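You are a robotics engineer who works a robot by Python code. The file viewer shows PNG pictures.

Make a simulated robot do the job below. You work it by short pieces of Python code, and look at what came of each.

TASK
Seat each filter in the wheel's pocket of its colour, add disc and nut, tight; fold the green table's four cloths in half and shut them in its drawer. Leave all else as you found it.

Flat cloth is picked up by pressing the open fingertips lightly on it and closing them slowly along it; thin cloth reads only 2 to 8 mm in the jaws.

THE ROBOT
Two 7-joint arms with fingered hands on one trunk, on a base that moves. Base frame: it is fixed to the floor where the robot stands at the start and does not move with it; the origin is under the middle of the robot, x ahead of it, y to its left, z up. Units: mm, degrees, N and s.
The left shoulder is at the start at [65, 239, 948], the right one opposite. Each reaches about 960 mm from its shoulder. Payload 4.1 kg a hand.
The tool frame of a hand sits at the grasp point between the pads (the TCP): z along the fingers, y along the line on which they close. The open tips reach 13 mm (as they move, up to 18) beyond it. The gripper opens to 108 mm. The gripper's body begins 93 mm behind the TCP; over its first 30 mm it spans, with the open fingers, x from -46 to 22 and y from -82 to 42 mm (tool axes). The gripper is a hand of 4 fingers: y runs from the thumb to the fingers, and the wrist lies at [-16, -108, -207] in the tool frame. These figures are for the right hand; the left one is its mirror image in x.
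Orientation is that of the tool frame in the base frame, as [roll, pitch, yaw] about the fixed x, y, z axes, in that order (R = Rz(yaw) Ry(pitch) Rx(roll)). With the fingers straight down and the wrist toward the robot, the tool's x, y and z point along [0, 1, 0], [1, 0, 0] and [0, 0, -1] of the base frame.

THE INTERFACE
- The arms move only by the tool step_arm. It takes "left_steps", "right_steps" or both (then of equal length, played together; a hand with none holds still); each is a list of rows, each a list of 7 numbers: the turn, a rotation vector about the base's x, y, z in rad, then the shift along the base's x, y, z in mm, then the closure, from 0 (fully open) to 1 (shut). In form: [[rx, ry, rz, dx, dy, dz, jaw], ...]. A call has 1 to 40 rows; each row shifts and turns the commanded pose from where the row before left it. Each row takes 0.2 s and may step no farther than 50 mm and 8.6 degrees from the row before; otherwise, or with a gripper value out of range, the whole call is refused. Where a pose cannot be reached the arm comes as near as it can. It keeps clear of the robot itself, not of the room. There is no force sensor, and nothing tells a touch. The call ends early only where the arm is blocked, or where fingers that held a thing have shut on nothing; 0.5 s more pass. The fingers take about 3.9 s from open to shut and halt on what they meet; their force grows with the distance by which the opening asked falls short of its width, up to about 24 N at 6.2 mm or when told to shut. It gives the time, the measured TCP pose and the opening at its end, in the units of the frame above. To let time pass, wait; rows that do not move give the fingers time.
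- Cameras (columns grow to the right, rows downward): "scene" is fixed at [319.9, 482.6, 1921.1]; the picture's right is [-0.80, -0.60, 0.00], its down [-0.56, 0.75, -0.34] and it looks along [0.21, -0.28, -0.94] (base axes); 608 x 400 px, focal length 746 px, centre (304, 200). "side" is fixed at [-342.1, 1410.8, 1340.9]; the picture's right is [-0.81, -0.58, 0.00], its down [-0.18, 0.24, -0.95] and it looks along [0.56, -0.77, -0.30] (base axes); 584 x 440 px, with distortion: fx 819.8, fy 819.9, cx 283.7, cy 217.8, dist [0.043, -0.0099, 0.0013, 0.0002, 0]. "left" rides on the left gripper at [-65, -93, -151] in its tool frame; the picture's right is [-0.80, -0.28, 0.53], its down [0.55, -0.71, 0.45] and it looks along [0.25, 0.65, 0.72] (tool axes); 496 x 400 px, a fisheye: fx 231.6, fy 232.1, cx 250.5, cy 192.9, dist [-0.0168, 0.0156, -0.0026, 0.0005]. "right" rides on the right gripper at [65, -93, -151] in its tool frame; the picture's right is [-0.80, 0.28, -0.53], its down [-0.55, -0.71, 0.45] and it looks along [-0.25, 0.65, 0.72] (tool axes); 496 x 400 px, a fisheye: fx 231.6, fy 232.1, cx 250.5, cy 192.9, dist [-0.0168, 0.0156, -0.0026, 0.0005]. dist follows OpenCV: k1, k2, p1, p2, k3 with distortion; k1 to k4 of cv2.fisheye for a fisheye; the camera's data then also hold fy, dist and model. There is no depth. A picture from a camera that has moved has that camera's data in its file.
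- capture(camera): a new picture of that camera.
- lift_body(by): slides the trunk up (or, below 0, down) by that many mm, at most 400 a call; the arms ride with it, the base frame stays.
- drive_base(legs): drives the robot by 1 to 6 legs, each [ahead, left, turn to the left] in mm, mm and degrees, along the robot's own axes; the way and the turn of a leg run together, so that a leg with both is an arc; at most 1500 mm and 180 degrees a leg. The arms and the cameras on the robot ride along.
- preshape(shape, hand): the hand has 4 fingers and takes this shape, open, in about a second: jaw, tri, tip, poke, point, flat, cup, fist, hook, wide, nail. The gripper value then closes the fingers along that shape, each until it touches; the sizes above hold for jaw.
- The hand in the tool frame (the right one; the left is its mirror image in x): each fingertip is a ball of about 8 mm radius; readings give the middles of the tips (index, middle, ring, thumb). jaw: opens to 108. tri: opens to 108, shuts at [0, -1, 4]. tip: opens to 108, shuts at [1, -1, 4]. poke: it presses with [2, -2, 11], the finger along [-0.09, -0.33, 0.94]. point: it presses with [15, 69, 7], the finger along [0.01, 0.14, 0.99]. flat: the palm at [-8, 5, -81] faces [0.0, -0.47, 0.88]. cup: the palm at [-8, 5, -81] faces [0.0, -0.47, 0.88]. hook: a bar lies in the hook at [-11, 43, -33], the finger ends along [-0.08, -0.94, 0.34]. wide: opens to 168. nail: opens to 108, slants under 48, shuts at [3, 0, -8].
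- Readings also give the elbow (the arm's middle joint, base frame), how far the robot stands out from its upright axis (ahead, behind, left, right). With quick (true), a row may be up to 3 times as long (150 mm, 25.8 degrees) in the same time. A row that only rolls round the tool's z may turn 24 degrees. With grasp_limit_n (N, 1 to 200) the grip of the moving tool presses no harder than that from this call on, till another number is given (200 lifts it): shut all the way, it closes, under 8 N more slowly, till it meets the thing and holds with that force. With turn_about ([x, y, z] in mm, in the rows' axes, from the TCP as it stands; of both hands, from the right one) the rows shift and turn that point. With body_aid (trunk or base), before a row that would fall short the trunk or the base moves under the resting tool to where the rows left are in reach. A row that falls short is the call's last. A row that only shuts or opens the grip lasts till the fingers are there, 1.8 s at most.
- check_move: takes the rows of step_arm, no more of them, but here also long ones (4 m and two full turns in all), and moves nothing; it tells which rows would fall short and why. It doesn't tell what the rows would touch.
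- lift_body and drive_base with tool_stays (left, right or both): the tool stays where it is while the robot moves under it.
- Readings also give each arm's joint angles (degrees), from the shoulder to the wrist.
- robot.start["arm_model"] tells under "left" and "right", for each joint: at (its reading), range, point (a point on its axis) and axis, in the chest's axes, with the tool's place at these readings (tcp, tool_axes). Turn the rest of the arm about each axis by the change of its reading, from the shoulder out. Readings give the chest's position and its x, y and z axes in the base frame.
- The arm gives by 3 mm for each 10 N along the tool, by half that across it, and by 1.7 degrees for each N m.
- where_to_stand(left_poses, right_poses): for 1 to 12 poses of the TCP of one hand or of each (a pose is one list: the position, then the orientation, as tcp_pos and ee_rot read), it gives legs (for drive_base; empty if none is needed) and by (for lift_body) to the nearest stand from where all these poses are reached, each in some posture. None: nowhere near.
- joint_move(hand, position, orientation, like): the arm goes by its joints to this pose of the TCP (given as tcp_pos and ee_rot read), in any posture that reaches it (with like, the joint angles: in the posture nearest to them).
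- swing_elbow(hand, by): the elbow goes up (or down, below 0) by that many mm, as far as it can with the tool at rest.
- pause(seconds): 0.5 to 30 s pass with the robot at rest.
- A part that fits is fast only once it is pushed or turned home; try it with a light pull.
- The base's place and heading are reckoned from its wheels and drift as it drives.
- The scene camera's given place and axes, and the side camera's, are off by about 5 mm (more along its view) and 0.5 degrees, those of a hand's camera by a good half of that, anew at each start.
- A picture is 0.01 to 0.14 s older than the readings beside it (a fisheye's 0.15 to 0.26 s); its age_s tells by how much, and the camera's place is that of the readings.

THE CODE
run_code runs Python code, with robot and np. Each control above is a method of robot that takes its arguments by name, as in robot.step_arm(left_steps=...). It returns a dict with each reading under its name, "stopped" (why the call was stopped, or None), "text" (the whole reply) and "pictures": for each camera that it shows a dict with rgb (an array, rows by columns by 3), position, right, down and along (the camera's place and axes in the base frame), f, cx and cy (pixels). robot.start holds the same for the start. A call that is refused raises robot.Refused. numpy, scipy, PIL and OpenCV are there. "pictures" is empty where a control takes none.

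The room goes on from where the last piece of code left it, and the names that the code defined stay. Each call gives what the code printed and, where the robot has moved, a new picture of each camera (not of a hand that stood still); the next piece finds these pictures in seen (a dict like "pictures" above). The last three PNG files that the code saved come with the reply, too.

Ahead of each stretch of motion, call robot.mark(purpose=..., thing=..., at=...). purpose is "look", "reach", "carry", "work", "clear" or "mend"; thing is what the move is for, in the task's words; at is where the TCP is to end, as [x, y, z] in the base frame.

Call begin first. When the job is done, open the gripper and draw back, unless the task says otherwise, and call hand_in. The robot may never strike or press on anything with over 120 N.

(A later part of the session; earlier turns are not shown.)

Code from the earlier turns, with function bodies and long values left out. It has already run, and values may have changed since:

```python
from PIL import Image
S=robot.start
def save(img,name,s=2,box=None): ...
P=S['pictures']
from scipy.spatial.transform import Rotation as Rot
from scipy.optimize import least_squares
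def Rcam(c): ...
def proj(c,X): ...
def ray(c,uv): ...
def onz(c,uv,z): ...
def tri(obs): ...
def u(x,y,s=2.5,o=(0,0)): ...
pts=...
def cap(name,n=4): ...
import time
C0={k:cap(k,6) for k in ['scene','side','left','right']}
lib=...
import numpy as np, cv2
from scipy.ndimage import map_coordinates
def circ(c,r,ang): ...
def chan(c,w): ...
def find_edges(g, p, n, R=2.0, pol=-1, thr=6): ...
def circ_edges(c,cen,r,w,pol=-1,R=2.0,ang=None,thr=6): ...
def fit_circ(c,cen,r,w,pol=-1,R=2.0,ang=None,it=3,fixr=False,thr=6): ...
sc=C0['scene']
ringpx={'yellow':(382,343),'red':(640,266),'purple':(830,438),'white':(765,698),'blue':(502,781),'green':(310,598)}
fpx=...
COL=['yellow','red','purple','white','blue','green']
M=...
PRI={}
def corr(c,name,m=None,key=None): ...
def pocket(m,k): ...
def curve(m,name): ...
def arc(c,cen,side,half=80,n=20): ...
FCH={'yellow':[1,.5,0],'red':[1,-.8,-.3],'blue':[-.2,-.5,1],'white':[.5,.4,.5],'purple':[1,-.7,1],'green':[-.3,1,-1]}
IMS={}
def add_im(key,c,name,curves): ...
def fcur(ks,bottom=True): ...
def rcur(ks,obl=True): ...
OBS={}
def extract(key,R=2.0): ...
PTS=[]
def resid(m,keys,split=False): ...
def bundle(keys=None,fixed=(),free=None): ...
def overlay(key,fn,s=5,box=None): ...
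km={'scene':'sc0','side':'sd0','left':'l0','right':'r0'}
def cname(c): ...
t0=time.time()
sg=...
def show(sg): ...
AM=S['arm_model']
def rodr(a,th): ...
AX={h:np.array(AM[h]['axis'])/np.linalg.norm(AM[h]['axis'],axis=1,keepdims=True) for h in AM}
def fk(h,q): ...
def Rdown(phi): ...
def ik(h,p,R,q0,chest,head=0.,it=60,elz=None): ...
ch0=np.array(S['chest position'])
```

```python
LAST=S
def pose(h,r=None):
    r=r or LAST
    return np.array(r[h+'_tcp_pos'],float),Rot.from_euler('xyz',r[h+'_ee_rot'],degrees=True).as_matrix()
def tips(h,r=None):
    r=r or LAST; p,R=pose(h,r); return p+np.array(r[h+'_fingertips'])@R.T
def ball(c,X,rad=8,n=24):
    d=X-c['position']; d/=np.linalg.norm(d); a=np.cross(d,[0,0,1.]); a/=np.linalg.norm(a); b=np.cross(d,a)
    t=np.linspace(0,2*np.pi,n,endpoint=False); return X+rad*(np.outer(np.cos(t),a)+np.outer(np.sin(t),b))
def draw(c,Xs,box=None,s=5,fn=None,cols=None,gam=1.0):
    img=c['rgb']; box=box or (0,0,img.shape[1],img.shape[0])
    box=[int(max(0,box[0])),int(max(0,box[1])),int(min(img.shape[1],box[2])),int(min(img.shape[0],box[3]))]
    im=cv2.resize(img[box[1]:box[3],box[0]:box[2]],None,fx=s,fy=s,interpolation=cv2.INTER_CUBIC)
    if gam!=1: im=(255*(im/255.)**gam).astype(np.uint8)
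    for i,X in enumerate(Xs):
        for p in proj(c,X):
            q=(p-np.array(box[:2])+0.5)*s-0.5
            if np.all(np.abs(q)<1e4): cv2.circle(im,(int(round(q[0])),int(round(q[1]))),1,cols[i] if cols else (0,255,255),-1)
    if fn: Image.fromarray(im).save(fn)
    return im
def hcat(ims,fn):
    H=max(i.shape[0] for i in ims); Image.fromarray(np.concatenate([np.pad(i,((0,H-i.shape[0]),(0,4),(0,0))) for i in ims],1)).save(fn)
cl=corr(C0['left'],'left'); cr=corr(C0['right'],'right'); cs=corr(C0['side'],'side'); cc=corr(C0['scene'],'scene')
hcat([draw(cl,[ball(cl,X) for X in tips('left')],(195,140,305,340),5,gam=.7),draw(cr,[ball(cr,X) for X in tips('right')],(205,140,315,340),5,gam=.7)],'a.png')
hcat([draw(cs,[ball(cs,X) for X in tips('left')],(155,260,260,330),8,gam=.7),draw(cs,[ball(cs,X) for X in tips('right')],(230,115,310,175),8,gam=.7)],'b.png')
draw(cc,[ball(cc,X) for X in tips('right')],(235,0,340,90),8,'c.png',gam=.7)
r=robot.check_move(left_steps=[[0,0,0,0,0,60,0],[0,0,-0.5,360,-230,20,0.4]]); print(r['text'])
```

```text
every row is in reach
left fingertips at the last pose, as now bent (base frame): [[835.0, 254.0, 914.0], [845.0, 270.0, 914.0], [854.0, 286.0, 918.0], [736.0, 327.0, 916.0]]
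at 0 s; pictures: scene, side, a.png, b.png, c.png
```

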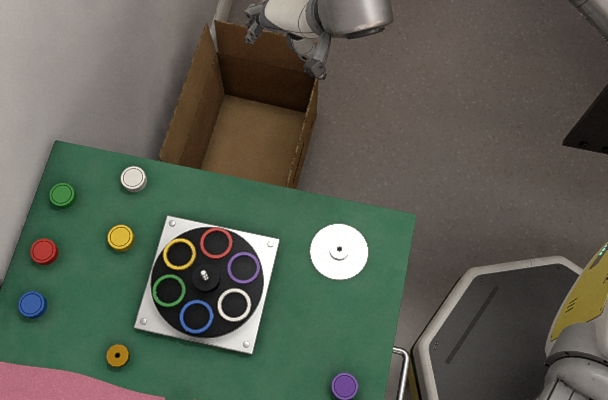

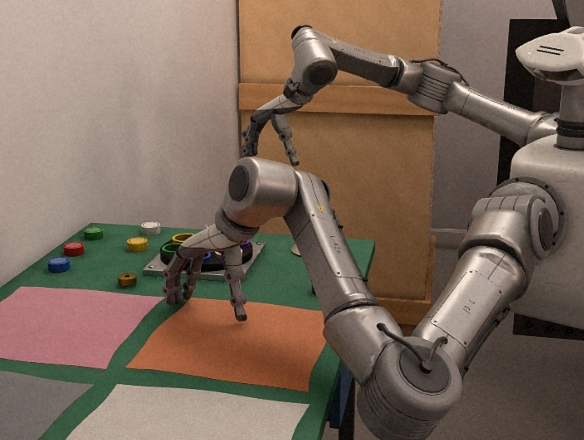

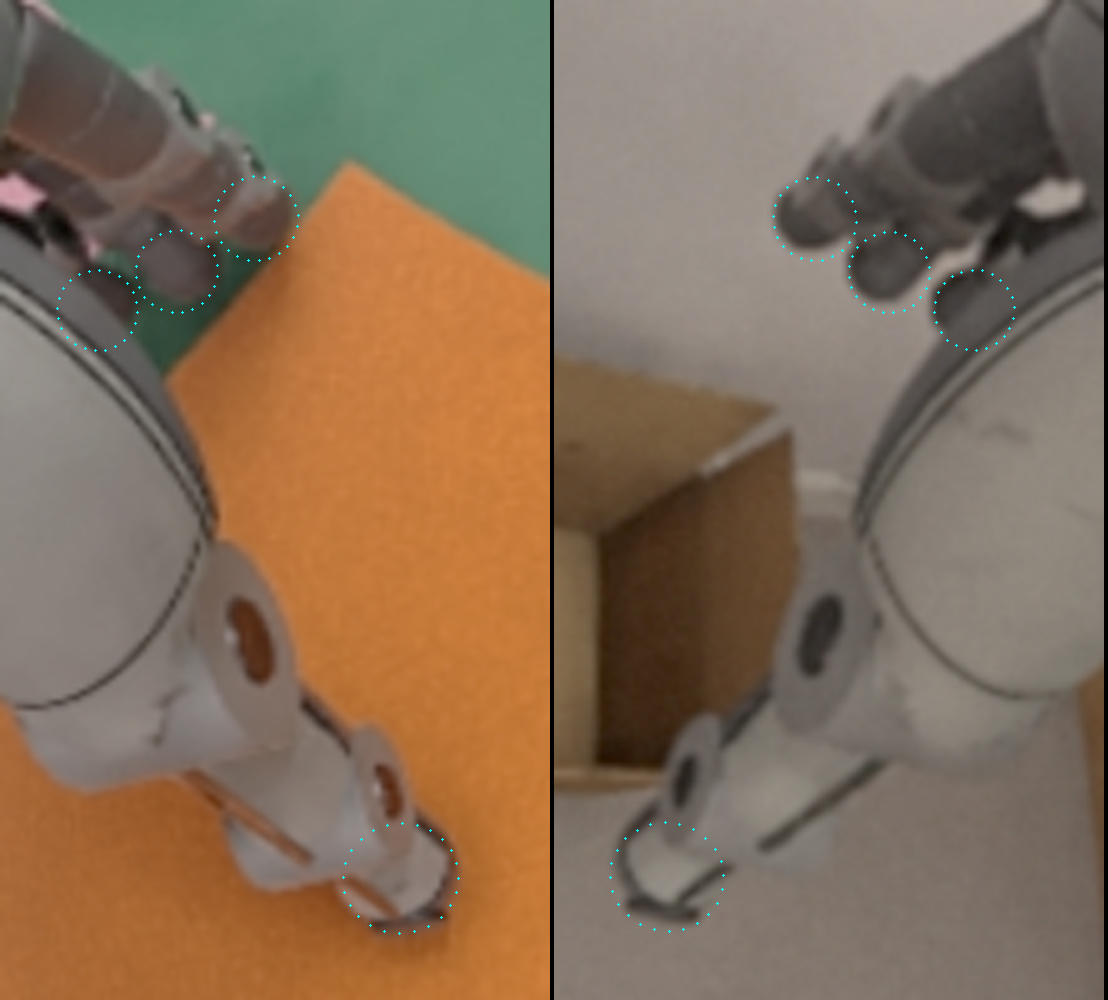

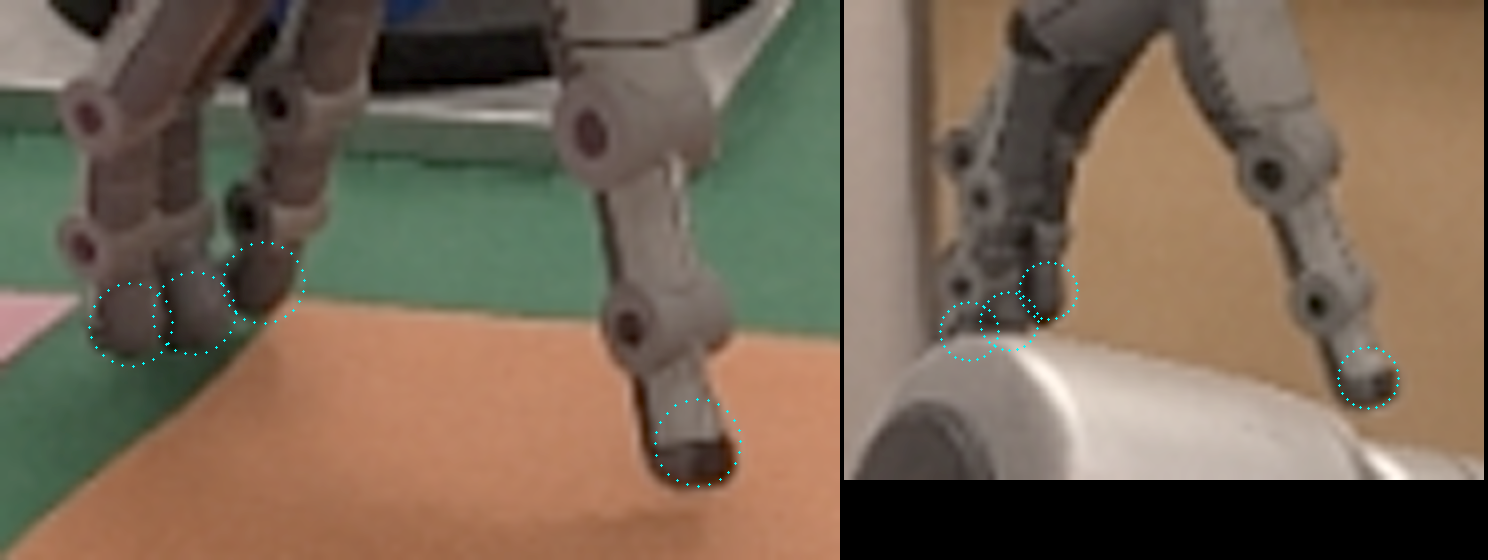

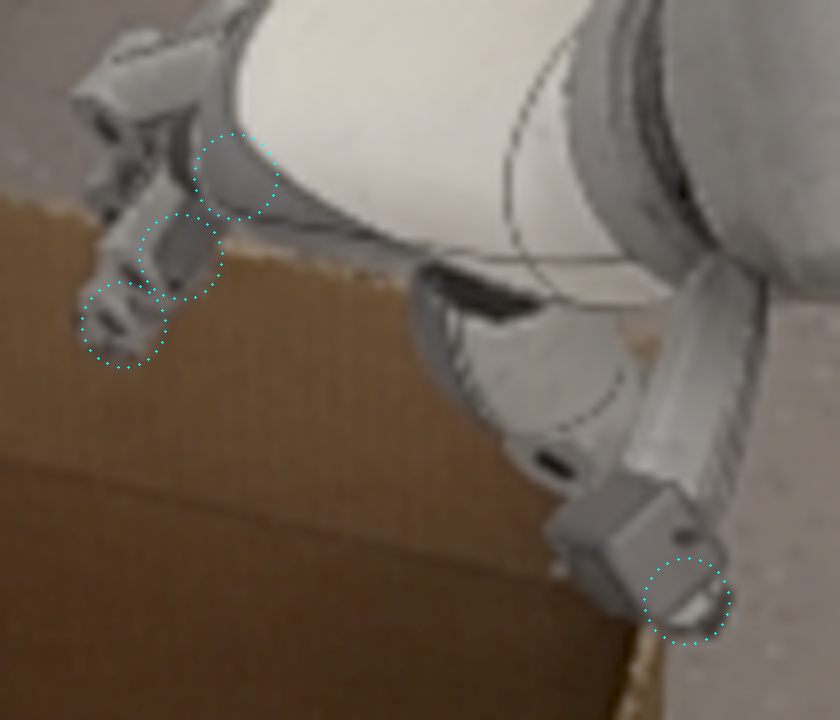

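```python
CMD={h:list(pose(h,S)) for h in('left','right')}; JAW={'left':0.,'right':0.}
CMD['left'][1]=Rdown(0); CMD['right'][1]=Rdown(0)
def phi_of(R): return np.degrees(np.arctan2(R[1,1],R[0,1]))
def rep(r,hs=('left','right')):
    global LAST
    LAST=r
    if r.get('stopped'): print('STOPPED',r['stopped'])
    for h in hs:
        p,R=pose(h,r); print(h,'t',r['t'],'p',p,'err',p-CMD[h][0],'rerr',np.degrees(Rot.from_matrix(R@CMD[h][1].T).as_rotvec()),'phi',round(phi_of(R),1),'w',r[h+'_gripper_width'],'el',r[h+'_elbow'],'q',r[h+'_joint angles'])
    return r
def sync(h):
    CMD[h]=list(pose(h))
def path(h,wps,v=38.,w=7.5,n=None,rnd=40.,ease=True):
    """wps: list of (pos, R or None, jaw or None); corners rounded; returns list of (pos,R,jaw)"""
    Pp=[np.array(CMD[h][0],float)];Rr=[CMD[h][1]];Jj=[JAW[h]]
    for p,R,j in wps:
        Pp.append(Pp[-1] if p is None else np.array(p,float)); Rr.append(Rr[-1] if R is None else R); Jj.append(Jj[-1] if j is None else j)
    dp=[];dq=[];dj=[]
    for i in range(len(wps)):
        rv=Rot.from_matrix(Rr[i+1]@Rr[i].T).as_rotvec()
        L=max(np.linalg.norm(Pp[i+1]-Pp[i])/v,np.degrees(np.linalg.norm(rv))/w,1e-3); m=max(1,int(np.ceil(L*20)))
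        for k in range(m):
            s=k/m; dp.append(Pp[i]+(Pp[i+1]-Pp[i])*s); dq.append(Rot.from_matrix(Rot.from_rotvec(rv*s).as_matrix()@Rr[i]).as_quat()); dj.append(Jj[i]+(Jj[i+1]-Jj[i])*s)
    dp.append(Pp[-1]);dq.append(Rot.from_matrix(Rr[-1]).as_quat());dj.append(Jj[-1])
    dq=np.array(dq)
    for i in range(1,len(dq)):
        if dq[i]@dq[i-1]<0: dq[i]*=-1
    D=np.c_[np.array(dp),dq,np.array(dj)]; N=len(D)
    hw=int(rnd/v*20)
    if hw>0 and len(wps)>1:
        D=np.array([D[i-min(hw,i,N-1-i):i+min(hw,i,N-1-i)+1].mean(0) for i in range(N)])
    T=(N-1)/20.
    if n is None: n=max(1,int(np.ceil(T+(1.2 if ease and T>1.5 else 0)-1e-6)))
    if ease and n>2:
        sp=np.ones(n); sp[0]=0.5; sp[-1]=0.35
        if n>5: sp[-2]=0.8
    else: sp=np.ones(n)
    s=np.cumsum(sp)/sp.sum()*(N-1); out=[]
    for x in s:
        i=min(int(x),N-2); d=D[i]+(D[i+1]-D[i])*(x-i); out.append((d[:3],Rot.from_quat(d[3:7]).as_matrix(),float(np.clip(d[7],0,1))))
    return out
def rows(h,seq):
    p,R=CMD[h]; o=[]
    for p2,R2,j in seq:
        o.append([float(x) for x in np.r_[Rot.from_matrix(R2@R.T).as_rotvec(),p2-p,j]]); p,R=p2,R2
    return o
def play(left=None,right=None,check=True,**kw):
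    seqs={h:list(s) for h,s in (('left',left),('right',right)) if s}
    n=max(len(s) for s in seqs.values())
    for h in seqs: seqs[h]+= [seqs[h][-1]]*(n-len(seqs[h]))
    a={h+'_steps':rows(h,s) for h,s in seqs.items()}
    if check:
        t=robot.check_move(**a)['text']
        if 'every row is in reach' not in t: raise RuntimeError(t)
    r=robot.step_arm(**a,**kw)
    for h,s in seqs.items(): CMD[h]=[s[-1][0].copy(),s[-1][1].copy()]; JAW[h]=s[-1][2]
    return rep(r,list(seqs))
def mark(pu,th,at): robot.mark(purpose=pu,thing=th,at=[float(round(x,1)) for x in at])
def jw(w): return float(np.clip(1-w/108.,0,1))
tw=np.array([M['whitex'],M['whitey'],M['zt']])
mark('reach','white filter',tw+[0,0,21])
r=rep(robot.preshape(shape='tri',hand='left'),['left']); print(r['left_fingertips'])
r=rep(robot.swing_elbow(hand='left',by=130),['left'])
r=play(left=path('left',[((450,510,905),None,None),((620,420,935),Rdown(-15),jw(80))]))
print(r['text'])
```

```text
left t 0.9 p [427.1 522.4 836.6] err [ 0.1  0.2 -0.2] rerr [0.  0.1 0. ] phi -0.0 w 105.4 el [42.0, 610.0, 852.0] q [-13.3, 72.4, 41.1, 134.2, 77.2, -89.5, 28.6]
[[-9.9, 61.3, 4.1], [10.6, 61.9, 4.0], [27.5, -8.0, -57.5], [6.2, -61.0, 1.5]]
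left t 2.2 p [426.9 521.8 837.3] err [-0.1 -0.4  0.5] rerr [0.  0.1 0. ] phi -0.0 w 105.4 el [-11.0, 615.0, 977.0] q [-45.5, 86.6, 55.6, 133.0, 81.4, -65.5, 32.4]
left t 5.1 p [619.2 419.2 936.6] err [-0.8 -0.8  1.6] rerr [ 0.1  -0.03  0.1 ] phi -14.9 w 80.1 el [181.0, 544.0, 1148.0] q [-46.6, 127.5, 55.3, 103.3, 108.1, -49.2, 19.3]
t: 5.1
left_tcp_pos: [619.2, 419.2, 936.6]
left_ee_rot: [180.0, -0.1, 75.1]
left_gripper_width: 80.1
left_shape: tri
left_fingertips: [[-9.7, 47.0, 4.9], [9.5, 48.2, 3.6], [26.5, -8.6, -60.7], [4.9, -46.4, 2.5]]
left_joint angles: [-46.6, 127.5, 55.3, 103.3, 108.1, -49.2, 19.3]
left_elbow: [181.0, 544.0, 1148.0]
right_tcp_pos: [689.7, 18.9, 933.9]
right_ee_rot: [-179.8, 0.1, 90.0]
right_gripper_width: 107.8
right_shape: jaw
right_fingertips: [[8.8, 61.2, 3.6], [-10.2, 62.1, 4.6], [-28.3, 62.3, -0.6], [-6.6, -61.5, 2.9]]
right_joint angles: [99.0, 35.3, -60.4, 75.6, -113.0, 89.9, -121.5]
right_elbow: [457.0, -299.0, 1069.0]
left joints allow a turn about the tool's z of: [70.0, -100.0]
trunk travel left (down, up): [-454.0, 486.0]
robot x, y, heading: [-1.4, -0.5, -0.0]
stands out: [770.0, 290.0, 630.0, 370.0]
chest position: [3.8, 1.5, 946.9]
chest axes: [[1.0, -0.0001, -0.004], [0.0001, 1.0, -0.0016], [0.004, 0.0016, 1.0]]
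at 5 s; pictures: scene, left, side
```

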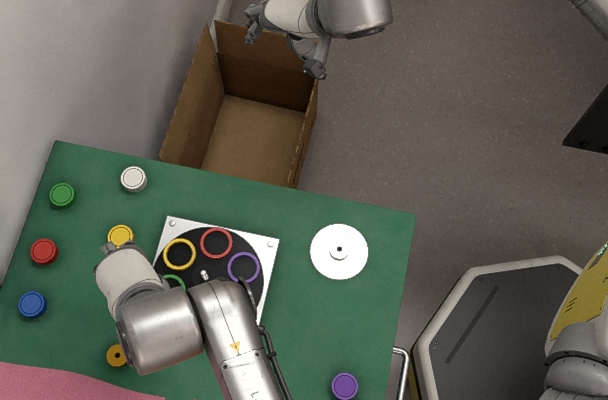

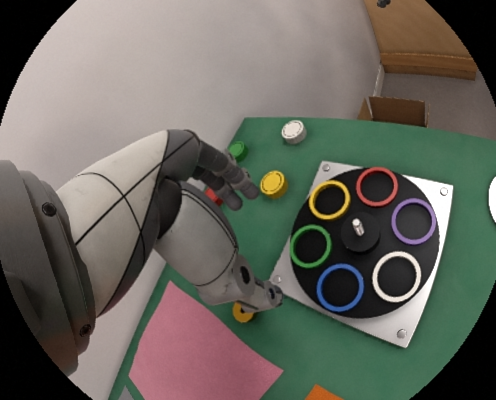

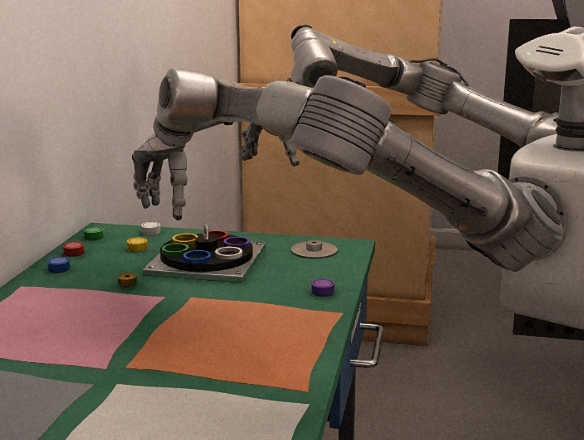

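```python
C1={k:cap(k,4) for k in ['side','left']}
M['dh']=3.; PRI['dh']=(3,1.)
add_im('l1',C1['left'],'left',rcur(COL,False)+fcur(['yellow','white']))
add_im('sd1',C1['side'],'side',rcur(['white','blue','green','purple'])+fcur(['blue','red','green','yellow','white','purple'])+[('dt:','near','lum',-1)])
for R in (2.5,1.2):
    for k in ('l1','sd1'): extract(k,R)
    sg=bundle()
show(sg)
overlay('l1','a.png',6,(250,110,460,355)); save(C1['side']['rgb'],'b.png',7,(135,215,345,305)); save(C1['side']['rgb'],'c.png',6,(290,280,440,440))
```

```text
{'zt': (821.36, 2.14), 'rf': (18.99, 0.07), 'hf': (14.66, 0.12), 'wx': (587.49, 1.74), 'wy': (351.85, 1.38), 'wr': (57.01, 0.16), 'wa': (-0.1, 0.0), 'ro': (24.01, 0.07), 'ri': (19.36, 0.06), 'zr': (852.95, 2.09), 'hr': (6.91, 0.13), 'nx': (624.66, 1.85), 'ny': (514.25, 1.6), 'nr': (15.88, 0.13), 'nh': (12.86, 0.28), 'dx': (458.26, 1.65), 'dy': (193.49, 1.33), 'dr': (44.52, 0.19), 'dh': (2.16, 0.39), 'greenx': (858.21, 2.29), 'greeny': (378.05, 1.63), 'redx': (819.13, 2.21), 'redy': (462.31, 1.68), 'bluex': (776.87, 2.14), 'bluey': (532.62, 1.73), 'yellowx': (739.61, 2.02), 'yellowy': (376.42, 1.52), 'whitex': (787.7, 2.11), 'whitey': (291.02, 1.51), 'purplex': (334.2, 1.57), 'purpley': (355.21, 1.34), 'zp': (830.42, 2.23), 'zs': (887.38, 2.39)}
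scene [-0.06  0.38  0.28] [ 1.36  2.14 -7.63]
side [-0.04  0.16  0.32] [ 1.27 -3.35 -1.41]
left [-0.05  0.1   0.15] [-1.81  1.94  5.75]
right [ 0.03 -0.07  0.08] [-0.59  0.22  1.37]
sc0 790 0.113 [0 0 0]
sd0 278 0.213 [0 0 0]
l0 568 0.117 [-0.42 -0.12  0.84]
r0 204 0.19 [-0.    0.01 -0.02]
l1 596 0.11 [ 0.46  0.11 -0.87]
sd1 551 0.176 [0 0 0]
at 5 s; pictures: a.png, b.png, c.png
```

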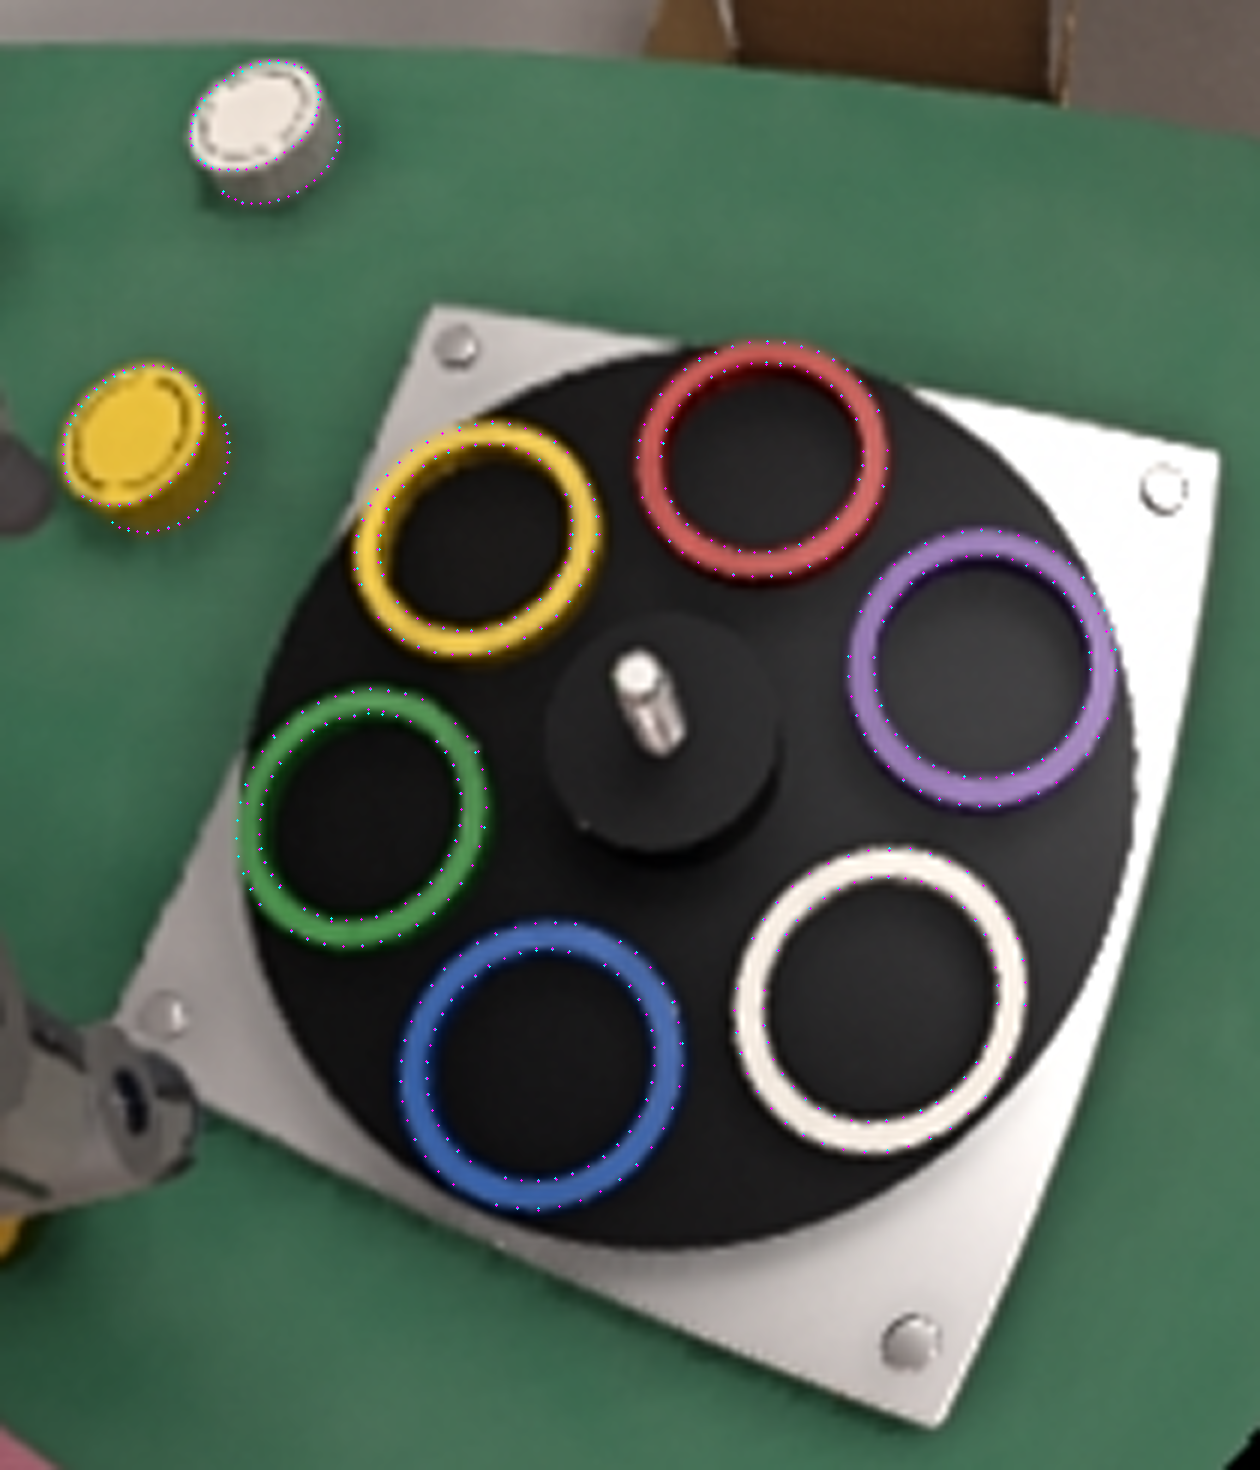

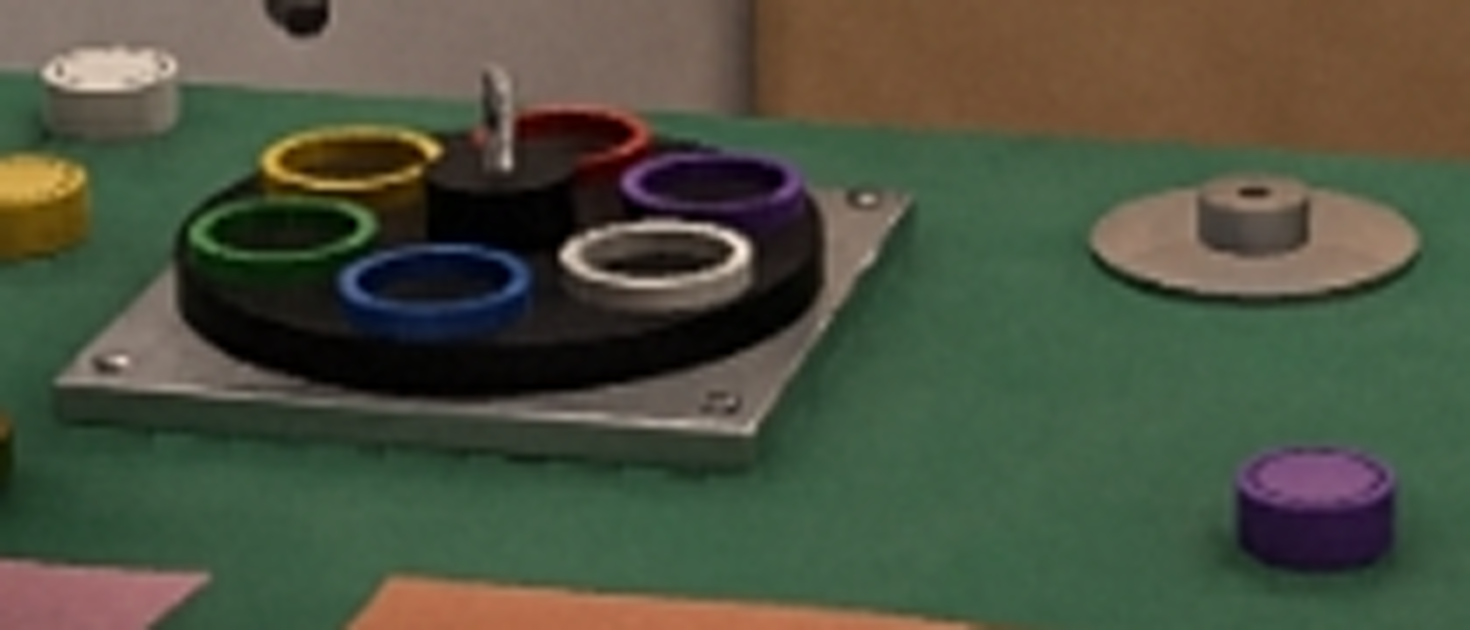

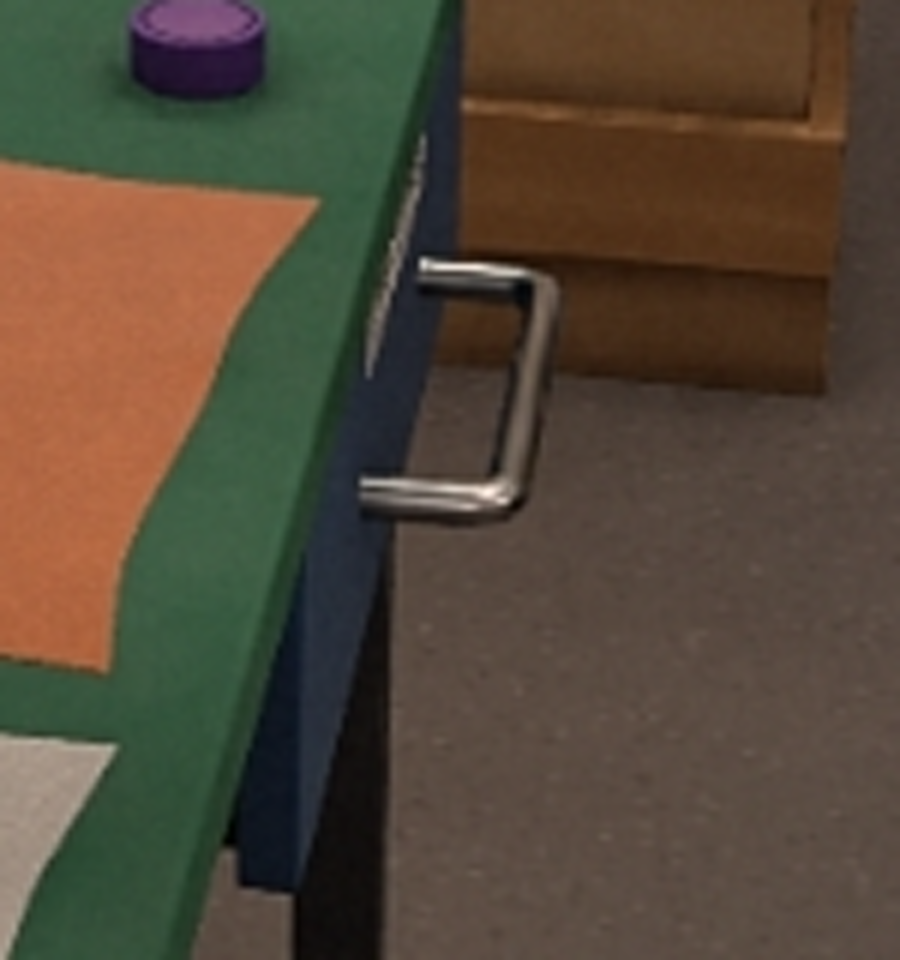

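```python
tw=np.array([M['whitex'],M['whitey'],M['zt']])
r=play(left=path('left',[(tw+[-45,35,90],Rdown(-27),jw(60)),(tw+[0,0,45],Rdown(-30),jw(54))]))
print(r['left_fingertips'])
C2=cap('left',3)
add_im('l2',C2,'left',fcur(['white']))
extract('l2',3)
cl=corr(C2,'left')
draw(cl,[ball(cl,X) for X in tips('left')]+[circ(*curve(M,'ft:white'),np.linspace(0,6.28,40))],(200,150,330,310),7,'a.png')
```

```text
Traceback (most recent call last):
  File "code10", line 3, in <module>
    r=play(left=path('left',[(tw+[-45,35,90],Rdown(-27),jw(60)),(tw+[0,0,45],Rdown(-30),jw(54))]))
  File "code8", line 55, in play
    if 'every row is in reach' not in t: raise RuntimeError(t)
                                         ^^^^^^^^^^^^^^^^^^^^^
RuntimeError: left hand would fall short: row 5, 6, 7, 8 (row 5: joint 1, 2 at its end (1 is at the shoulder); short by 17.0 mm and 1.0 degrees; another posture of the arm reaches the last pose; with body_aid the robot looks for a place from which the rows are in reach)
left fingertips at the last pose, as now bent (base frame): [[824.0, 258.0, 864.0], [833.0, 275.0, 864.0], [793.0, 317.0, 928.0], [748.0, 318.0, 865.0]]
at 5 s; pictures: scene, side
```

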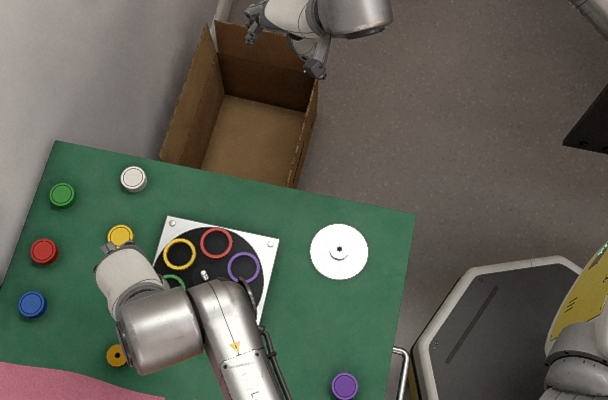

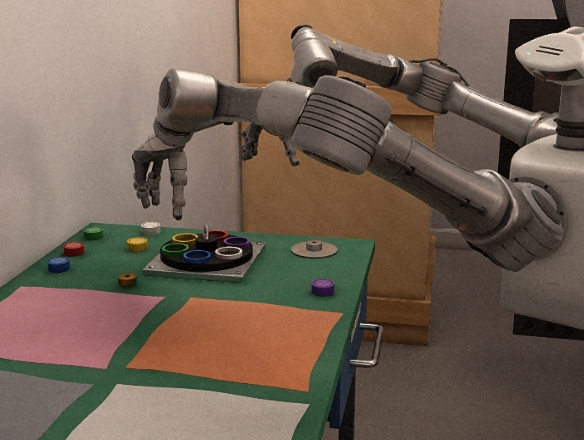

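```python
ch=np.array(LAST['chest position']); q0=np.array(LAST['left_joint angles'])
print(fk('left',q0)[0]+ch, pose('left')[0])
for tgt,ph in [(tw+[-20,15,130],-25),(tw+[0,0,160],-30),((700,400,980),-15)]:
  for seed in ([60,50,-30,90,100,-60,40],[100,50,-80,90,120,-40,30]):
    q1,e,el,mg=ik('left',tgt,Rdown(ph),seed,ch)
    print('tgt',tgt,q1,round(e,1),el,mg)
    for s in np.linspace(0,1,9):
        x,R,pp,ax=fk('left',q0+(q1-q0)*s); print('   ',x+ch,'elb',pp[3]+ch,'z',R[:,2])
```

```text
[616.25 417.61 943.39] [619.2 419.2 936.6]
tgt [767.7  306.02 951.36] [ 85.76  63.88 -57.86  81.62  89.27 -72.23  13.23] 0.0 [ 374.43  482.68 1041.61] 42.772673459813404
    [616.25 417.61 943.39] elb [ 180.68  542.84 1149.55] z [ 0.01  0.01 -1.  ]
    [595.36 514.23 982.46] elb [ 130.81  568.08 1133.91] z [ 0.09  0.01 -1.  ]
    [574.62 584.58 985.23] elb [ 102.52  591.44 1096.08] z [ 0.15 -0.04 -0.99]
    [572.7  619.16 958.75] elb [ 102.96  608.61 1047.47] z [ 0.17 -0.13 -0.98]
    [597.35 612.71 921.27] elb [ 133.17  615.03 1001.66] z [ 0.15 -0.21 -0.97]
    [642.94 566.73 892.71] elb [187.67 606.87 971.51] z [ 0.1  -0.27 -0.96]
    [695.25 490.3  886.45] elb [255.51 581.84 966.45] z [ 0.04 -0.27 -0.96]
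    [739.71 398.06 906.63] elb [322.56 539.76 990.51] z [-0.01 -0.17 -0.98]
    [767.7  306.02 951.36] elb [ 374.43  482.68 1041.61] z [ 0. -0. -1.]
tgt [767.7  306.02 951.36] [ 90.9   65.81 -67.11  81.74  94.03 -67.41  13.09] 0.0 [ 366.53  483.4  1065.54] 47.58645934207708
    [616.25 417.61 943.39] elb [ 180.68  542.84 1149.55] z [ 0.01  0.01 -1.  ]
    [595.82 513.43 980.26] elb [ 131.05  567.34 1135.17] z [ 0.09 -0.   -1.  ]
    [576.39 582.18 981.05] elb [ 103.15  590.39 1098.5 ] z [ 0.14 -0.06 -0.99]
    [576.45 614.04 953.28] elb [ 104.27  607.47 1051.43] z [ 0.17 -0.15 -0.98]
    [602.89 604.11 915.79] elb [ 135.19  613.88 1008.  ] z [ 0.15 -0.24 -0.96]
    [648.9  555.12 888.44] elb [189.8  605.72 981.37] z [ 0.1  -0.29 -0.95]
    [699.72 477.98 883.83] elb [256.39 580.82 980.83] z [ 0.03 -0.28 -0.96]
    [741.58 389.23 905.31] elb [ 320.19  539.25 1009.87] z [-0.01 -0.18 -0.98]
    [767.7  306.02 951.36] elb [ 366.53  483.4  1065.54] z [ 0. -0. -1.]
tgt [787.7  291.02 981.36] [ 90.42  58.51 -57.43  70.94  92.71 -75.41   3.9 ] 0.0 [ 396.85  449.06 1057.49] 39.58618828664932
    [616.25 417.61 943.39] elb [ 180.68  542.84 1149.55] z [ 0.01  0.01 -1.  ]
    [595.23 524.58 989.33] elb [ 128.09  570.12 1131.26] z [ 0.11  0.   -0.99]
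    [573.01 602.69 992.59] elb [ 100.31  594.69 1088.7 ] z [ 0.17 -0.06 -0.98]
    [572.76 640.4  961.99] elb [ 105.2   611.48 1035.51] z [ 0.19 -0.15 -0.97]
    [603.45 631.41 920.31] elb [143.   615.24 987.63] z [ 0.17 -0.25 -0.95]
    [657.13 578.   891.64] elb [206.09 601.72 959.62] z [ 0.11 -0.32 -0.94]
    [715.88 491.66 891.02] elb [280.62 568.75 961.27] z [ 0.04 -0.31 -0.95]
    [762.52 390.02 921.95] elb [349.63 516.8  995.44] z [-0.01 -0.2  -0.98]
    [787.7  291.02 981.36] elb [ 396.85  449.06 1057.49] z [-0. -0. -1.]
tgt [787.7  291.02 981.36] [ 93.53  59.86 -63.85  70.96  96.74 -72.2    3.6 ] 0.0 [ 391.09  450.32 1072.93] 42.80402503757712
    [616.25 417.61 943.39] elb [ 180.68  542.84 1149.55] z [ 0.01  0.01 -1.  ]
    [595.44 523.93 987.19] elb [ 128.34  569.64 1132.08] z [ 0.1  -0.   -0.99]
    [574.24 600.64 988.63] elb [ 100.89  594.02 1090.32] z [ 0.17 -0.07 -0.98]
    [575.54 636.07 957.01] elb [ 106.24  610.78 1038.24] z [ 0.19 -0.17 -0.97]
    [607.5  624.37 915.49] elb [144.44 614.57 992.04] z [ 0.17 -0.27 -0.95]
    [661.28 568.8  887.95] elb [207.45 601.13 966.41] z [ 0.11 -0.33 -0.94]
    [718.73 482.24 888.7 ] elb [280.93 568.38 971.  ] z [ 0.03 -0.32 -0.95]
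    [763.52 383.51 920.7 ] elb [ 347.59  516.98 1008.25] z [-0.02 -0.2  -0.98]
    [787.7  291.02 981.36] elb [ 391.09  450.32 1072.93] z [-0. -0. -1.]
tgt (700, 400, 980) [ 83.95  79.02 -56.78  92.37  91.32 -73.96  20.27] 0.0 [ 296.42  544.8  1059.78] 41.038724940075014
    [616.25 417.61 943.39] elb [ 180.68  542.84 1149.55] z [ 0.01  0.01 -1.  ]
    [595.97 495.25 980.64] elb [ 137.12  561.57 1142.73] z [ 0.07  0.02 -1.  ]
    [575.33 553.97 992.56] elb [ 108.57  580.68 1118.08] z [ 0.11 -0.   -0.99]
    [566.63 587.66 982.52] elb [ 100.78  597.16 1083.42] z [ 0.13 -0.06 -0.99]
    [576.36 592.81 961.39] elb [ 115.57  607.71 1048.29] z [ 0.12 -0.12 -0.99]
    [602.96 569.86 942.43] elb [ 150.35  609.31 1022.23] z [ 0.09 -0.17 -0.98]
    [638.65 523.82 936.28] elb [ 198.55  599.75 1013.04] z [ 0.05 -0.17 -0.98]
    [673.61 463.61 948.44] elb [ 250.76  578.08 1025.34] z [ 0.01 -0.12 -0.99]
    [700. 400. 980.] elb [ 296.42  544.8  1059.78] z [ 0. -0. -1.]
tgt (700, 400, 980) [ 92.64  81.2  -69.94  92.55  95.7  -68.37  19.92] 0.0 [ 285.47  542.46 1087.69] 46.634937236501614
    [616.25 417.61 943.39] elb [ 180.68  542.84 1149.55] z [ 0.01  0.01 -1.  ]
    [596.31 495.48 979.  ] elb [ 136.85  560.65 1144.44] z [ 0.07  0.02 -1.  ]
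    [576.55 553.68 988.96] elb [ 108.22  579.33 1121.  ] z [ 0.11 -0.01 -0.99]
    [569.57 585.47 976.98] elb [ 100.89  595.6  1087.71] z [ 0.13 -0.08 -0.99]
    [581.4  587.47 954.79] elb [ 116.46  605.93 1054.86] z [ 0.12 -0.14 -0.98]
    [609.34 561.17 936.2 ] elb [ 151.59  607.16 1032.54] z [ 0.09 -0.19 -0.98]
    [644.54 513.48 931.63] elb [ 198.6   597.15 1028.62] z [ 0.05 -0.19 -0.98]
    [677.06 455.57 945.93] elb [ 246.99  575.26 1047.17] z [ 0.01 -0.13 -0.99]
    [700. 400. 980.] elb [ 285.47  542.46 1087.69] z [ 0. -0. -1.]
at 5 s; pictures: none, as the robot has not moved
```

```python
def jmove(h,p,R,like=None):
    kw={} if like is None else {'like':[float(x) for x in like]}
    r=robot.joint_move(hand=h,position=[float(x) for x in p],orientation=[float(x) for x in Rot.from_matrix(R).as_euler('xyz',degrees=True)],**kw)
    CMD[h]=[np.array(p,float),R]; return rep(r,[h])
tgt=np.array([725,365,970.]); q1,e,el,mg=ik('left',tgt,Rdown(-20),[100,50,-80,90,120,-40,30],ch)
r=jmove('left',tgt,Rdown(-20),q1)
r=play(left=path('left',[(tw+[-10,10,85],Rdown(-29),jw(60)),(tw+[0,0,45],Rdown(-30),jw(54))]))
print(r['left_fingertips'])
C2=cap('left',3)
add_im('l2',C2,'left',fcur(['white']))
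extract('l2',3)
cl=corr(C2,'left')
A40=np.linspace(0,2*np.pi,40,endpoint=False)
draw(cl,[ball(cl,X) for X in tips('left')]+[circ(*curve(M,'ft:white'),A40)],(200,150,330,310),7,'a.png')
```

```text
left t 9.8 p [724.8 365.3 970.4] err [-0.2  0.3  0.4] rerr [-0.22 -0.03  0.  ] phi -20.0 w 80.1 el [315.0, 527.0, 1074.0] q [89.9, 75.8, -64.9, 89.9, 94.5, -69.6, 17.0]
left t 11.4 p [787.5 290.8 866.5] err [-0.2  -0.22  0.14] rerr [-0.22  0.01 -0.1 ] phi -30.1 w 52.8 el [380.0, 481.0, 1024.0] q [84.1, 62.9, -67.2, 82.1, 92.0, -60.6, 8.6]
[[-9.1, 35.6, 4.1], [9.6, 34.8, 3.4], [26.9, -7.8, -59.8], [2.7, -35.1, 2.5]]
at 11 s; pictures: scene, left, side, a.png
```

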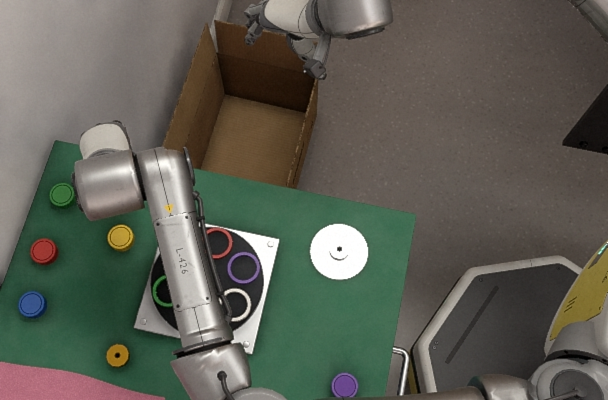

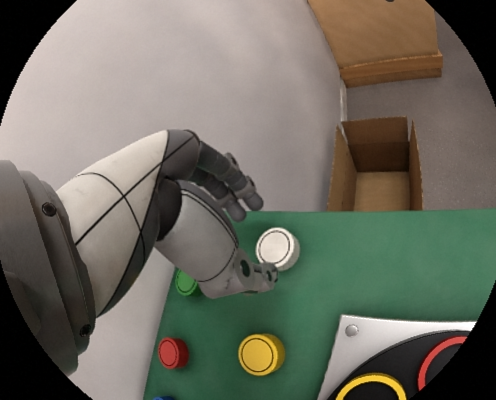

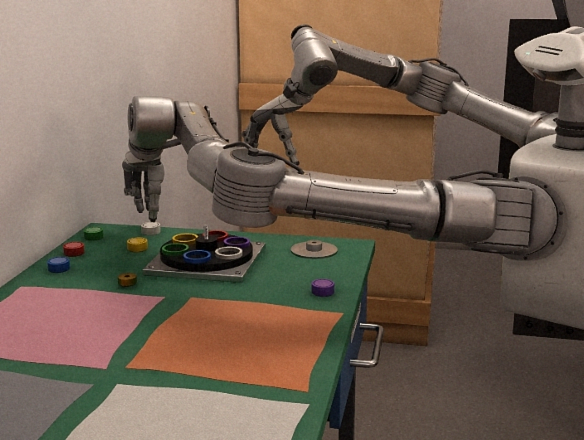

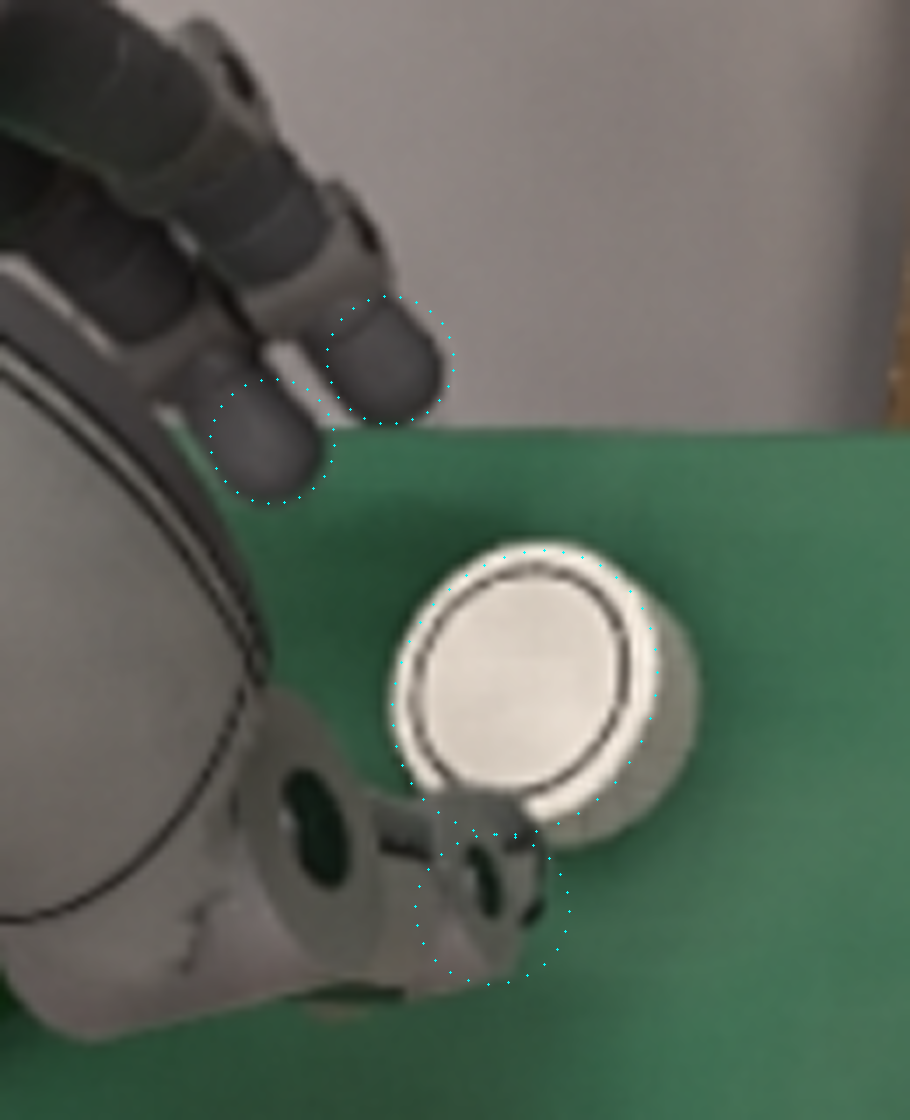

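```python
def fit_tip(c,X,a0,a1,rad=7.0,pol=0,w='lum'):
    p=proj(c,X)[0]; rp=np.linalg.norm(proj(c,ball(c,X,rad))-p,axis=1).mean()
    ang=np.radians(np.linspace(a0,a1,20)); n=np.c_[np.cos(ang),np.sin(ang)]; q=np.r_[p,rp]
    for R in (2.,1.2,1.):
        e,ok,b=find_edges(chan(c,w),q[:2]+q[2]*n,n,R,pol,3)
        s=least_squares(lambda x:np.r_[np.linalg.norm(e[ok]-x[:2],axis=1)-x[2],(x[2]-rp)*1.0],q,loss='cauchy',f_scale=0.2); q=s.x
    return q[:2],q[:2]-p,q[2]/rp*rad,ok.sum(),np.median(np.abs(s.fun))
cl=corr(C2,'left'); T=tips('left')
TIPO=[]
for i,(a0,a1) in enumerate([(-30,130),(-10,130)]):
    o=fit_tip(cl,T[i],a0,a1,pol=1); print(o); TIPO.append(('l2',T[i],o[0]))
cr=corr(C0['right'],'right'); T0=tips('right',S)
for i,(a0,a1) in enumerate([(50,220),(40,190)]):
    o=fit_tip(cr,T0[i],a0,a1,pol=1); print(o); TIPO.append(('r0',T0[i],o[0]))
cs=corr(C1['side'],'side')
# tips ride with the per-picture correction, so they only bear on the mount
_res0=resid
def resid(m,keys,split=False):
    r=_res0(m,keys,split)
    if split: return r
    ex=[(proj(corr(IMS[k][0],IMS[k][1],m),X)[0]-uv)/0.5 for k,X,uv in TIPO]
    return np.concatenate([r]+ex)
for k in ('l0','l1','l2','r0'):
    for i in range(6): PRI[f'{k}_{i}']=(0,np.radians(0.12) if i<3 else 0.7)
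IMS['l2']=(C2,'left',fcur(['white','yellow','red'])+[('ro:yellow','far','max',-1),('ro:red','far','max',-1)])
for R in (2.5,1.2):
    extract('l2',R); sg=bundle()
show(sg)
```

```text
(array([254.91, 202.71]), array([-0.38,  1.73]), np.float64(7.022651908292351), np.int64(20), np.float64(0.04718444478088024))
(array([237.85, 213.5 ]), array([-0.62,  0.95]), np.float64(7.260581134544443), np.int64(20), np.float64(0.05350450559551234))
(array([255.85, 182.47]), array([-1.23, -1.  ]), np.float64(6.956863162026763), np.int64(20), np.float64(0.0615641257558357))
(array([270.29, 192.76]), array([-1.58, -1.3 ]), np.float64(7.138594749220675), np.int64(20), np.float64(0.05501577049400552))
{'zt': (822.8, 1.76), 'rf': (18.95, 0.06), 'hf': (14.7, 0.11), 'wx': (586.94, 1.35), 'wy': (350.21, 0.54), 'wr': (56.95, 0.14), 'wa': (-0.1, 0.0), 'ro': (23.98, 0.07), 'ri': (19.34, 0.06), 'zr': (854.43, 1.7), 'hr': (6.93, 0.13), 'nx': (624.06, 1.48), 'ny': (512.5, 0.75), 'nr': (15.86, 0.13), 'nh': (12.94, 0.28), 'dx': (457.74, 1.23), 'dy': (191.95, 0.71), 'dr': (44.49, 0.18), 'dh': (2.25, 0.38), 'greenx': (857.29, 1.87), 'greeny': (376.3, 0.66), 'redx': (818.28, 1.81), 'redy': (460.53, 0.72), 'bluex': (776.09, 1.76), 'bluey': (530.76, 0.8), 'yellowx': (738.82, 1.61), 'yellowy': (374.67, 0.57), 'whitex': (786.88, 1.69), 'whitey': (289.32, 0.56), 'purplex': (333.87, 1.17), 'purpley': (353.63, 0.76), 'zp': (831.91, 1.87), 'zs': (888.9, 2.06)}
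scene [-0.04  0.45  0.28] [ 1.29  1.09 -7.98]
side [-0.03  0.21  0.32] [ 1.3  -4.65  0.1 ]
left [-0.03  0.16  0.15] [-1.49  0.77  4.19]
right [ 0.02 -0.04  0.1 ] [0.61 1.26 0.4 ]
sc0 790 0.109 [0 0 0]
sd0 278 0.211 [0 0 0]
l0 568 0.122 [-0.66 -0.27  1.08]
r0 204 0.183 [ 0.12 -0.01  0.06]
l1 596 0.104 [ 0.77 -0.03 -1.19]
sd1 551 0.176 [0 0 0]
l2 175 0.101 [-0.13  0.37 -0.19]
at 11 s; pictures: none, as the robot has not moved
```

```python
C2s=cap('side',4)
r1={'left_tcp_pos':[619.2,419.2,936.6],'left_ee_rot':[180,-0.1,75.1],'left_fingertips':[[-9.7,47,4.9],[9.5,48.2,3.6],[26.5,-8.6,-60.7],[4.9,-46.4,2.5]]}
ims=[]
for c,T in [(C0['side'],tips('left',S)),(C1['side'],tips('left',r1)),(C2s,tips('left')),(C1['side'],tips('right'))]:
    cs=corr(c,'side'); p=proj(cs,T); b=(p[:,0].min()-10,p[[0,1,3],1].min()-15,p[:,0].max()+10,p[:,1].max()+20)
    ims.append(draw(cs,[ball(cs,X,7) for X in T],b,8,gam=.7))
    for i in range(4): print(i,fit_tip(cs,T[i],20,160,pol=1))
hcat(ims[:2],'a.png'); hcat(ims[2:],'b.png')
```

```text
0 (array([186.6 , 295.67]), array([-0.19, -0.23]), np.float64(5.844430636845192), np.int64(20), np.float64(0.04329789457641553))
1 (array([177.93, 299.24]), array([-0.2 , -0.52]), np.float64(6.919620930800151), np.int64(14), np.float64(0.1443838406629263))
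2 (array([170.01, 299.83]), array([-0.27, -1.31]), np.float64(7.347002901692561), np.int64(15), np.float64(0.07554011380553671))
3 (array([241.05, 314.57]), array([ 0.  , -1.14]), np.float64(9.58406243621809), np.int64(20), np.float64(0.17670759527076907))
0 (array([155.14, 201.28]), array([ 0.02, -0.68]), np.float64(7.101553676977282), np.int64(20), np.float64(0.042349133927047866))
1 (array([145.39, 204.81]), array([0.04, 1.73]), np.float64(5.604923276249443), np.int64(20), np.float64(0.11049685094684003))
2 (array([152.93, 171.55]), array([ 1.1 , -4.06]), np.float64(11.90166890799186), np.int64(18), np.float64(0.12413412274874869))
3 (array([177.68, 215.56]), array([1.19, 1.51]), np.float64(6.985430817384997), np.int64(20), np.float64(0.08086781637712104))
0 (array([149.22, 207.24]), array([ 0.79, -0.17]), np.float64(7.037869709399924), np.int64(11), np.float64(0.04675048307373664))
1 (array([140.  , 209.96]), array([0.5 , 1.61]), np.float64(5.266469473737943), np.int64(20), np.float64(0.04751181908688373))
2 (array([135.15, 182.88]), array([ 0.57, -1.41]), np.float64(7.0373744477629945), np.int64(16), np.float64(0.10595356005934864))
3 (array([152.47, 218.57]), array([0.19, 1.67]), np.float64(6.188715612010154), np.int64(20), np.float64(0.10034214895991322))
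0 (array([244.7 , 157.08]), array([0.65, 0.17]), np.float64(6.893360641402603), np.int64(18), np.float64(0.10352520056644243))
1 (array([249.52, 155.75]), array([0.5 , 0.09]), np.float64(6.338756337720097), np.int64(19), np.float64(0.041595817518097045))
2 (array([254.42, 153.55]), array([0.55, 1.73]), np.float64(3.9972075291138953), np.int64(20), np.float64(0.06980699945851443))
3 (array([294.46, 161.2 ]), array([ 0.53, -1.3 ]), np.float64(9.824342052751064), np.int64(20), np.float64(0.09567383015277997))
at 11 s; pictures: a.png, b.png
```

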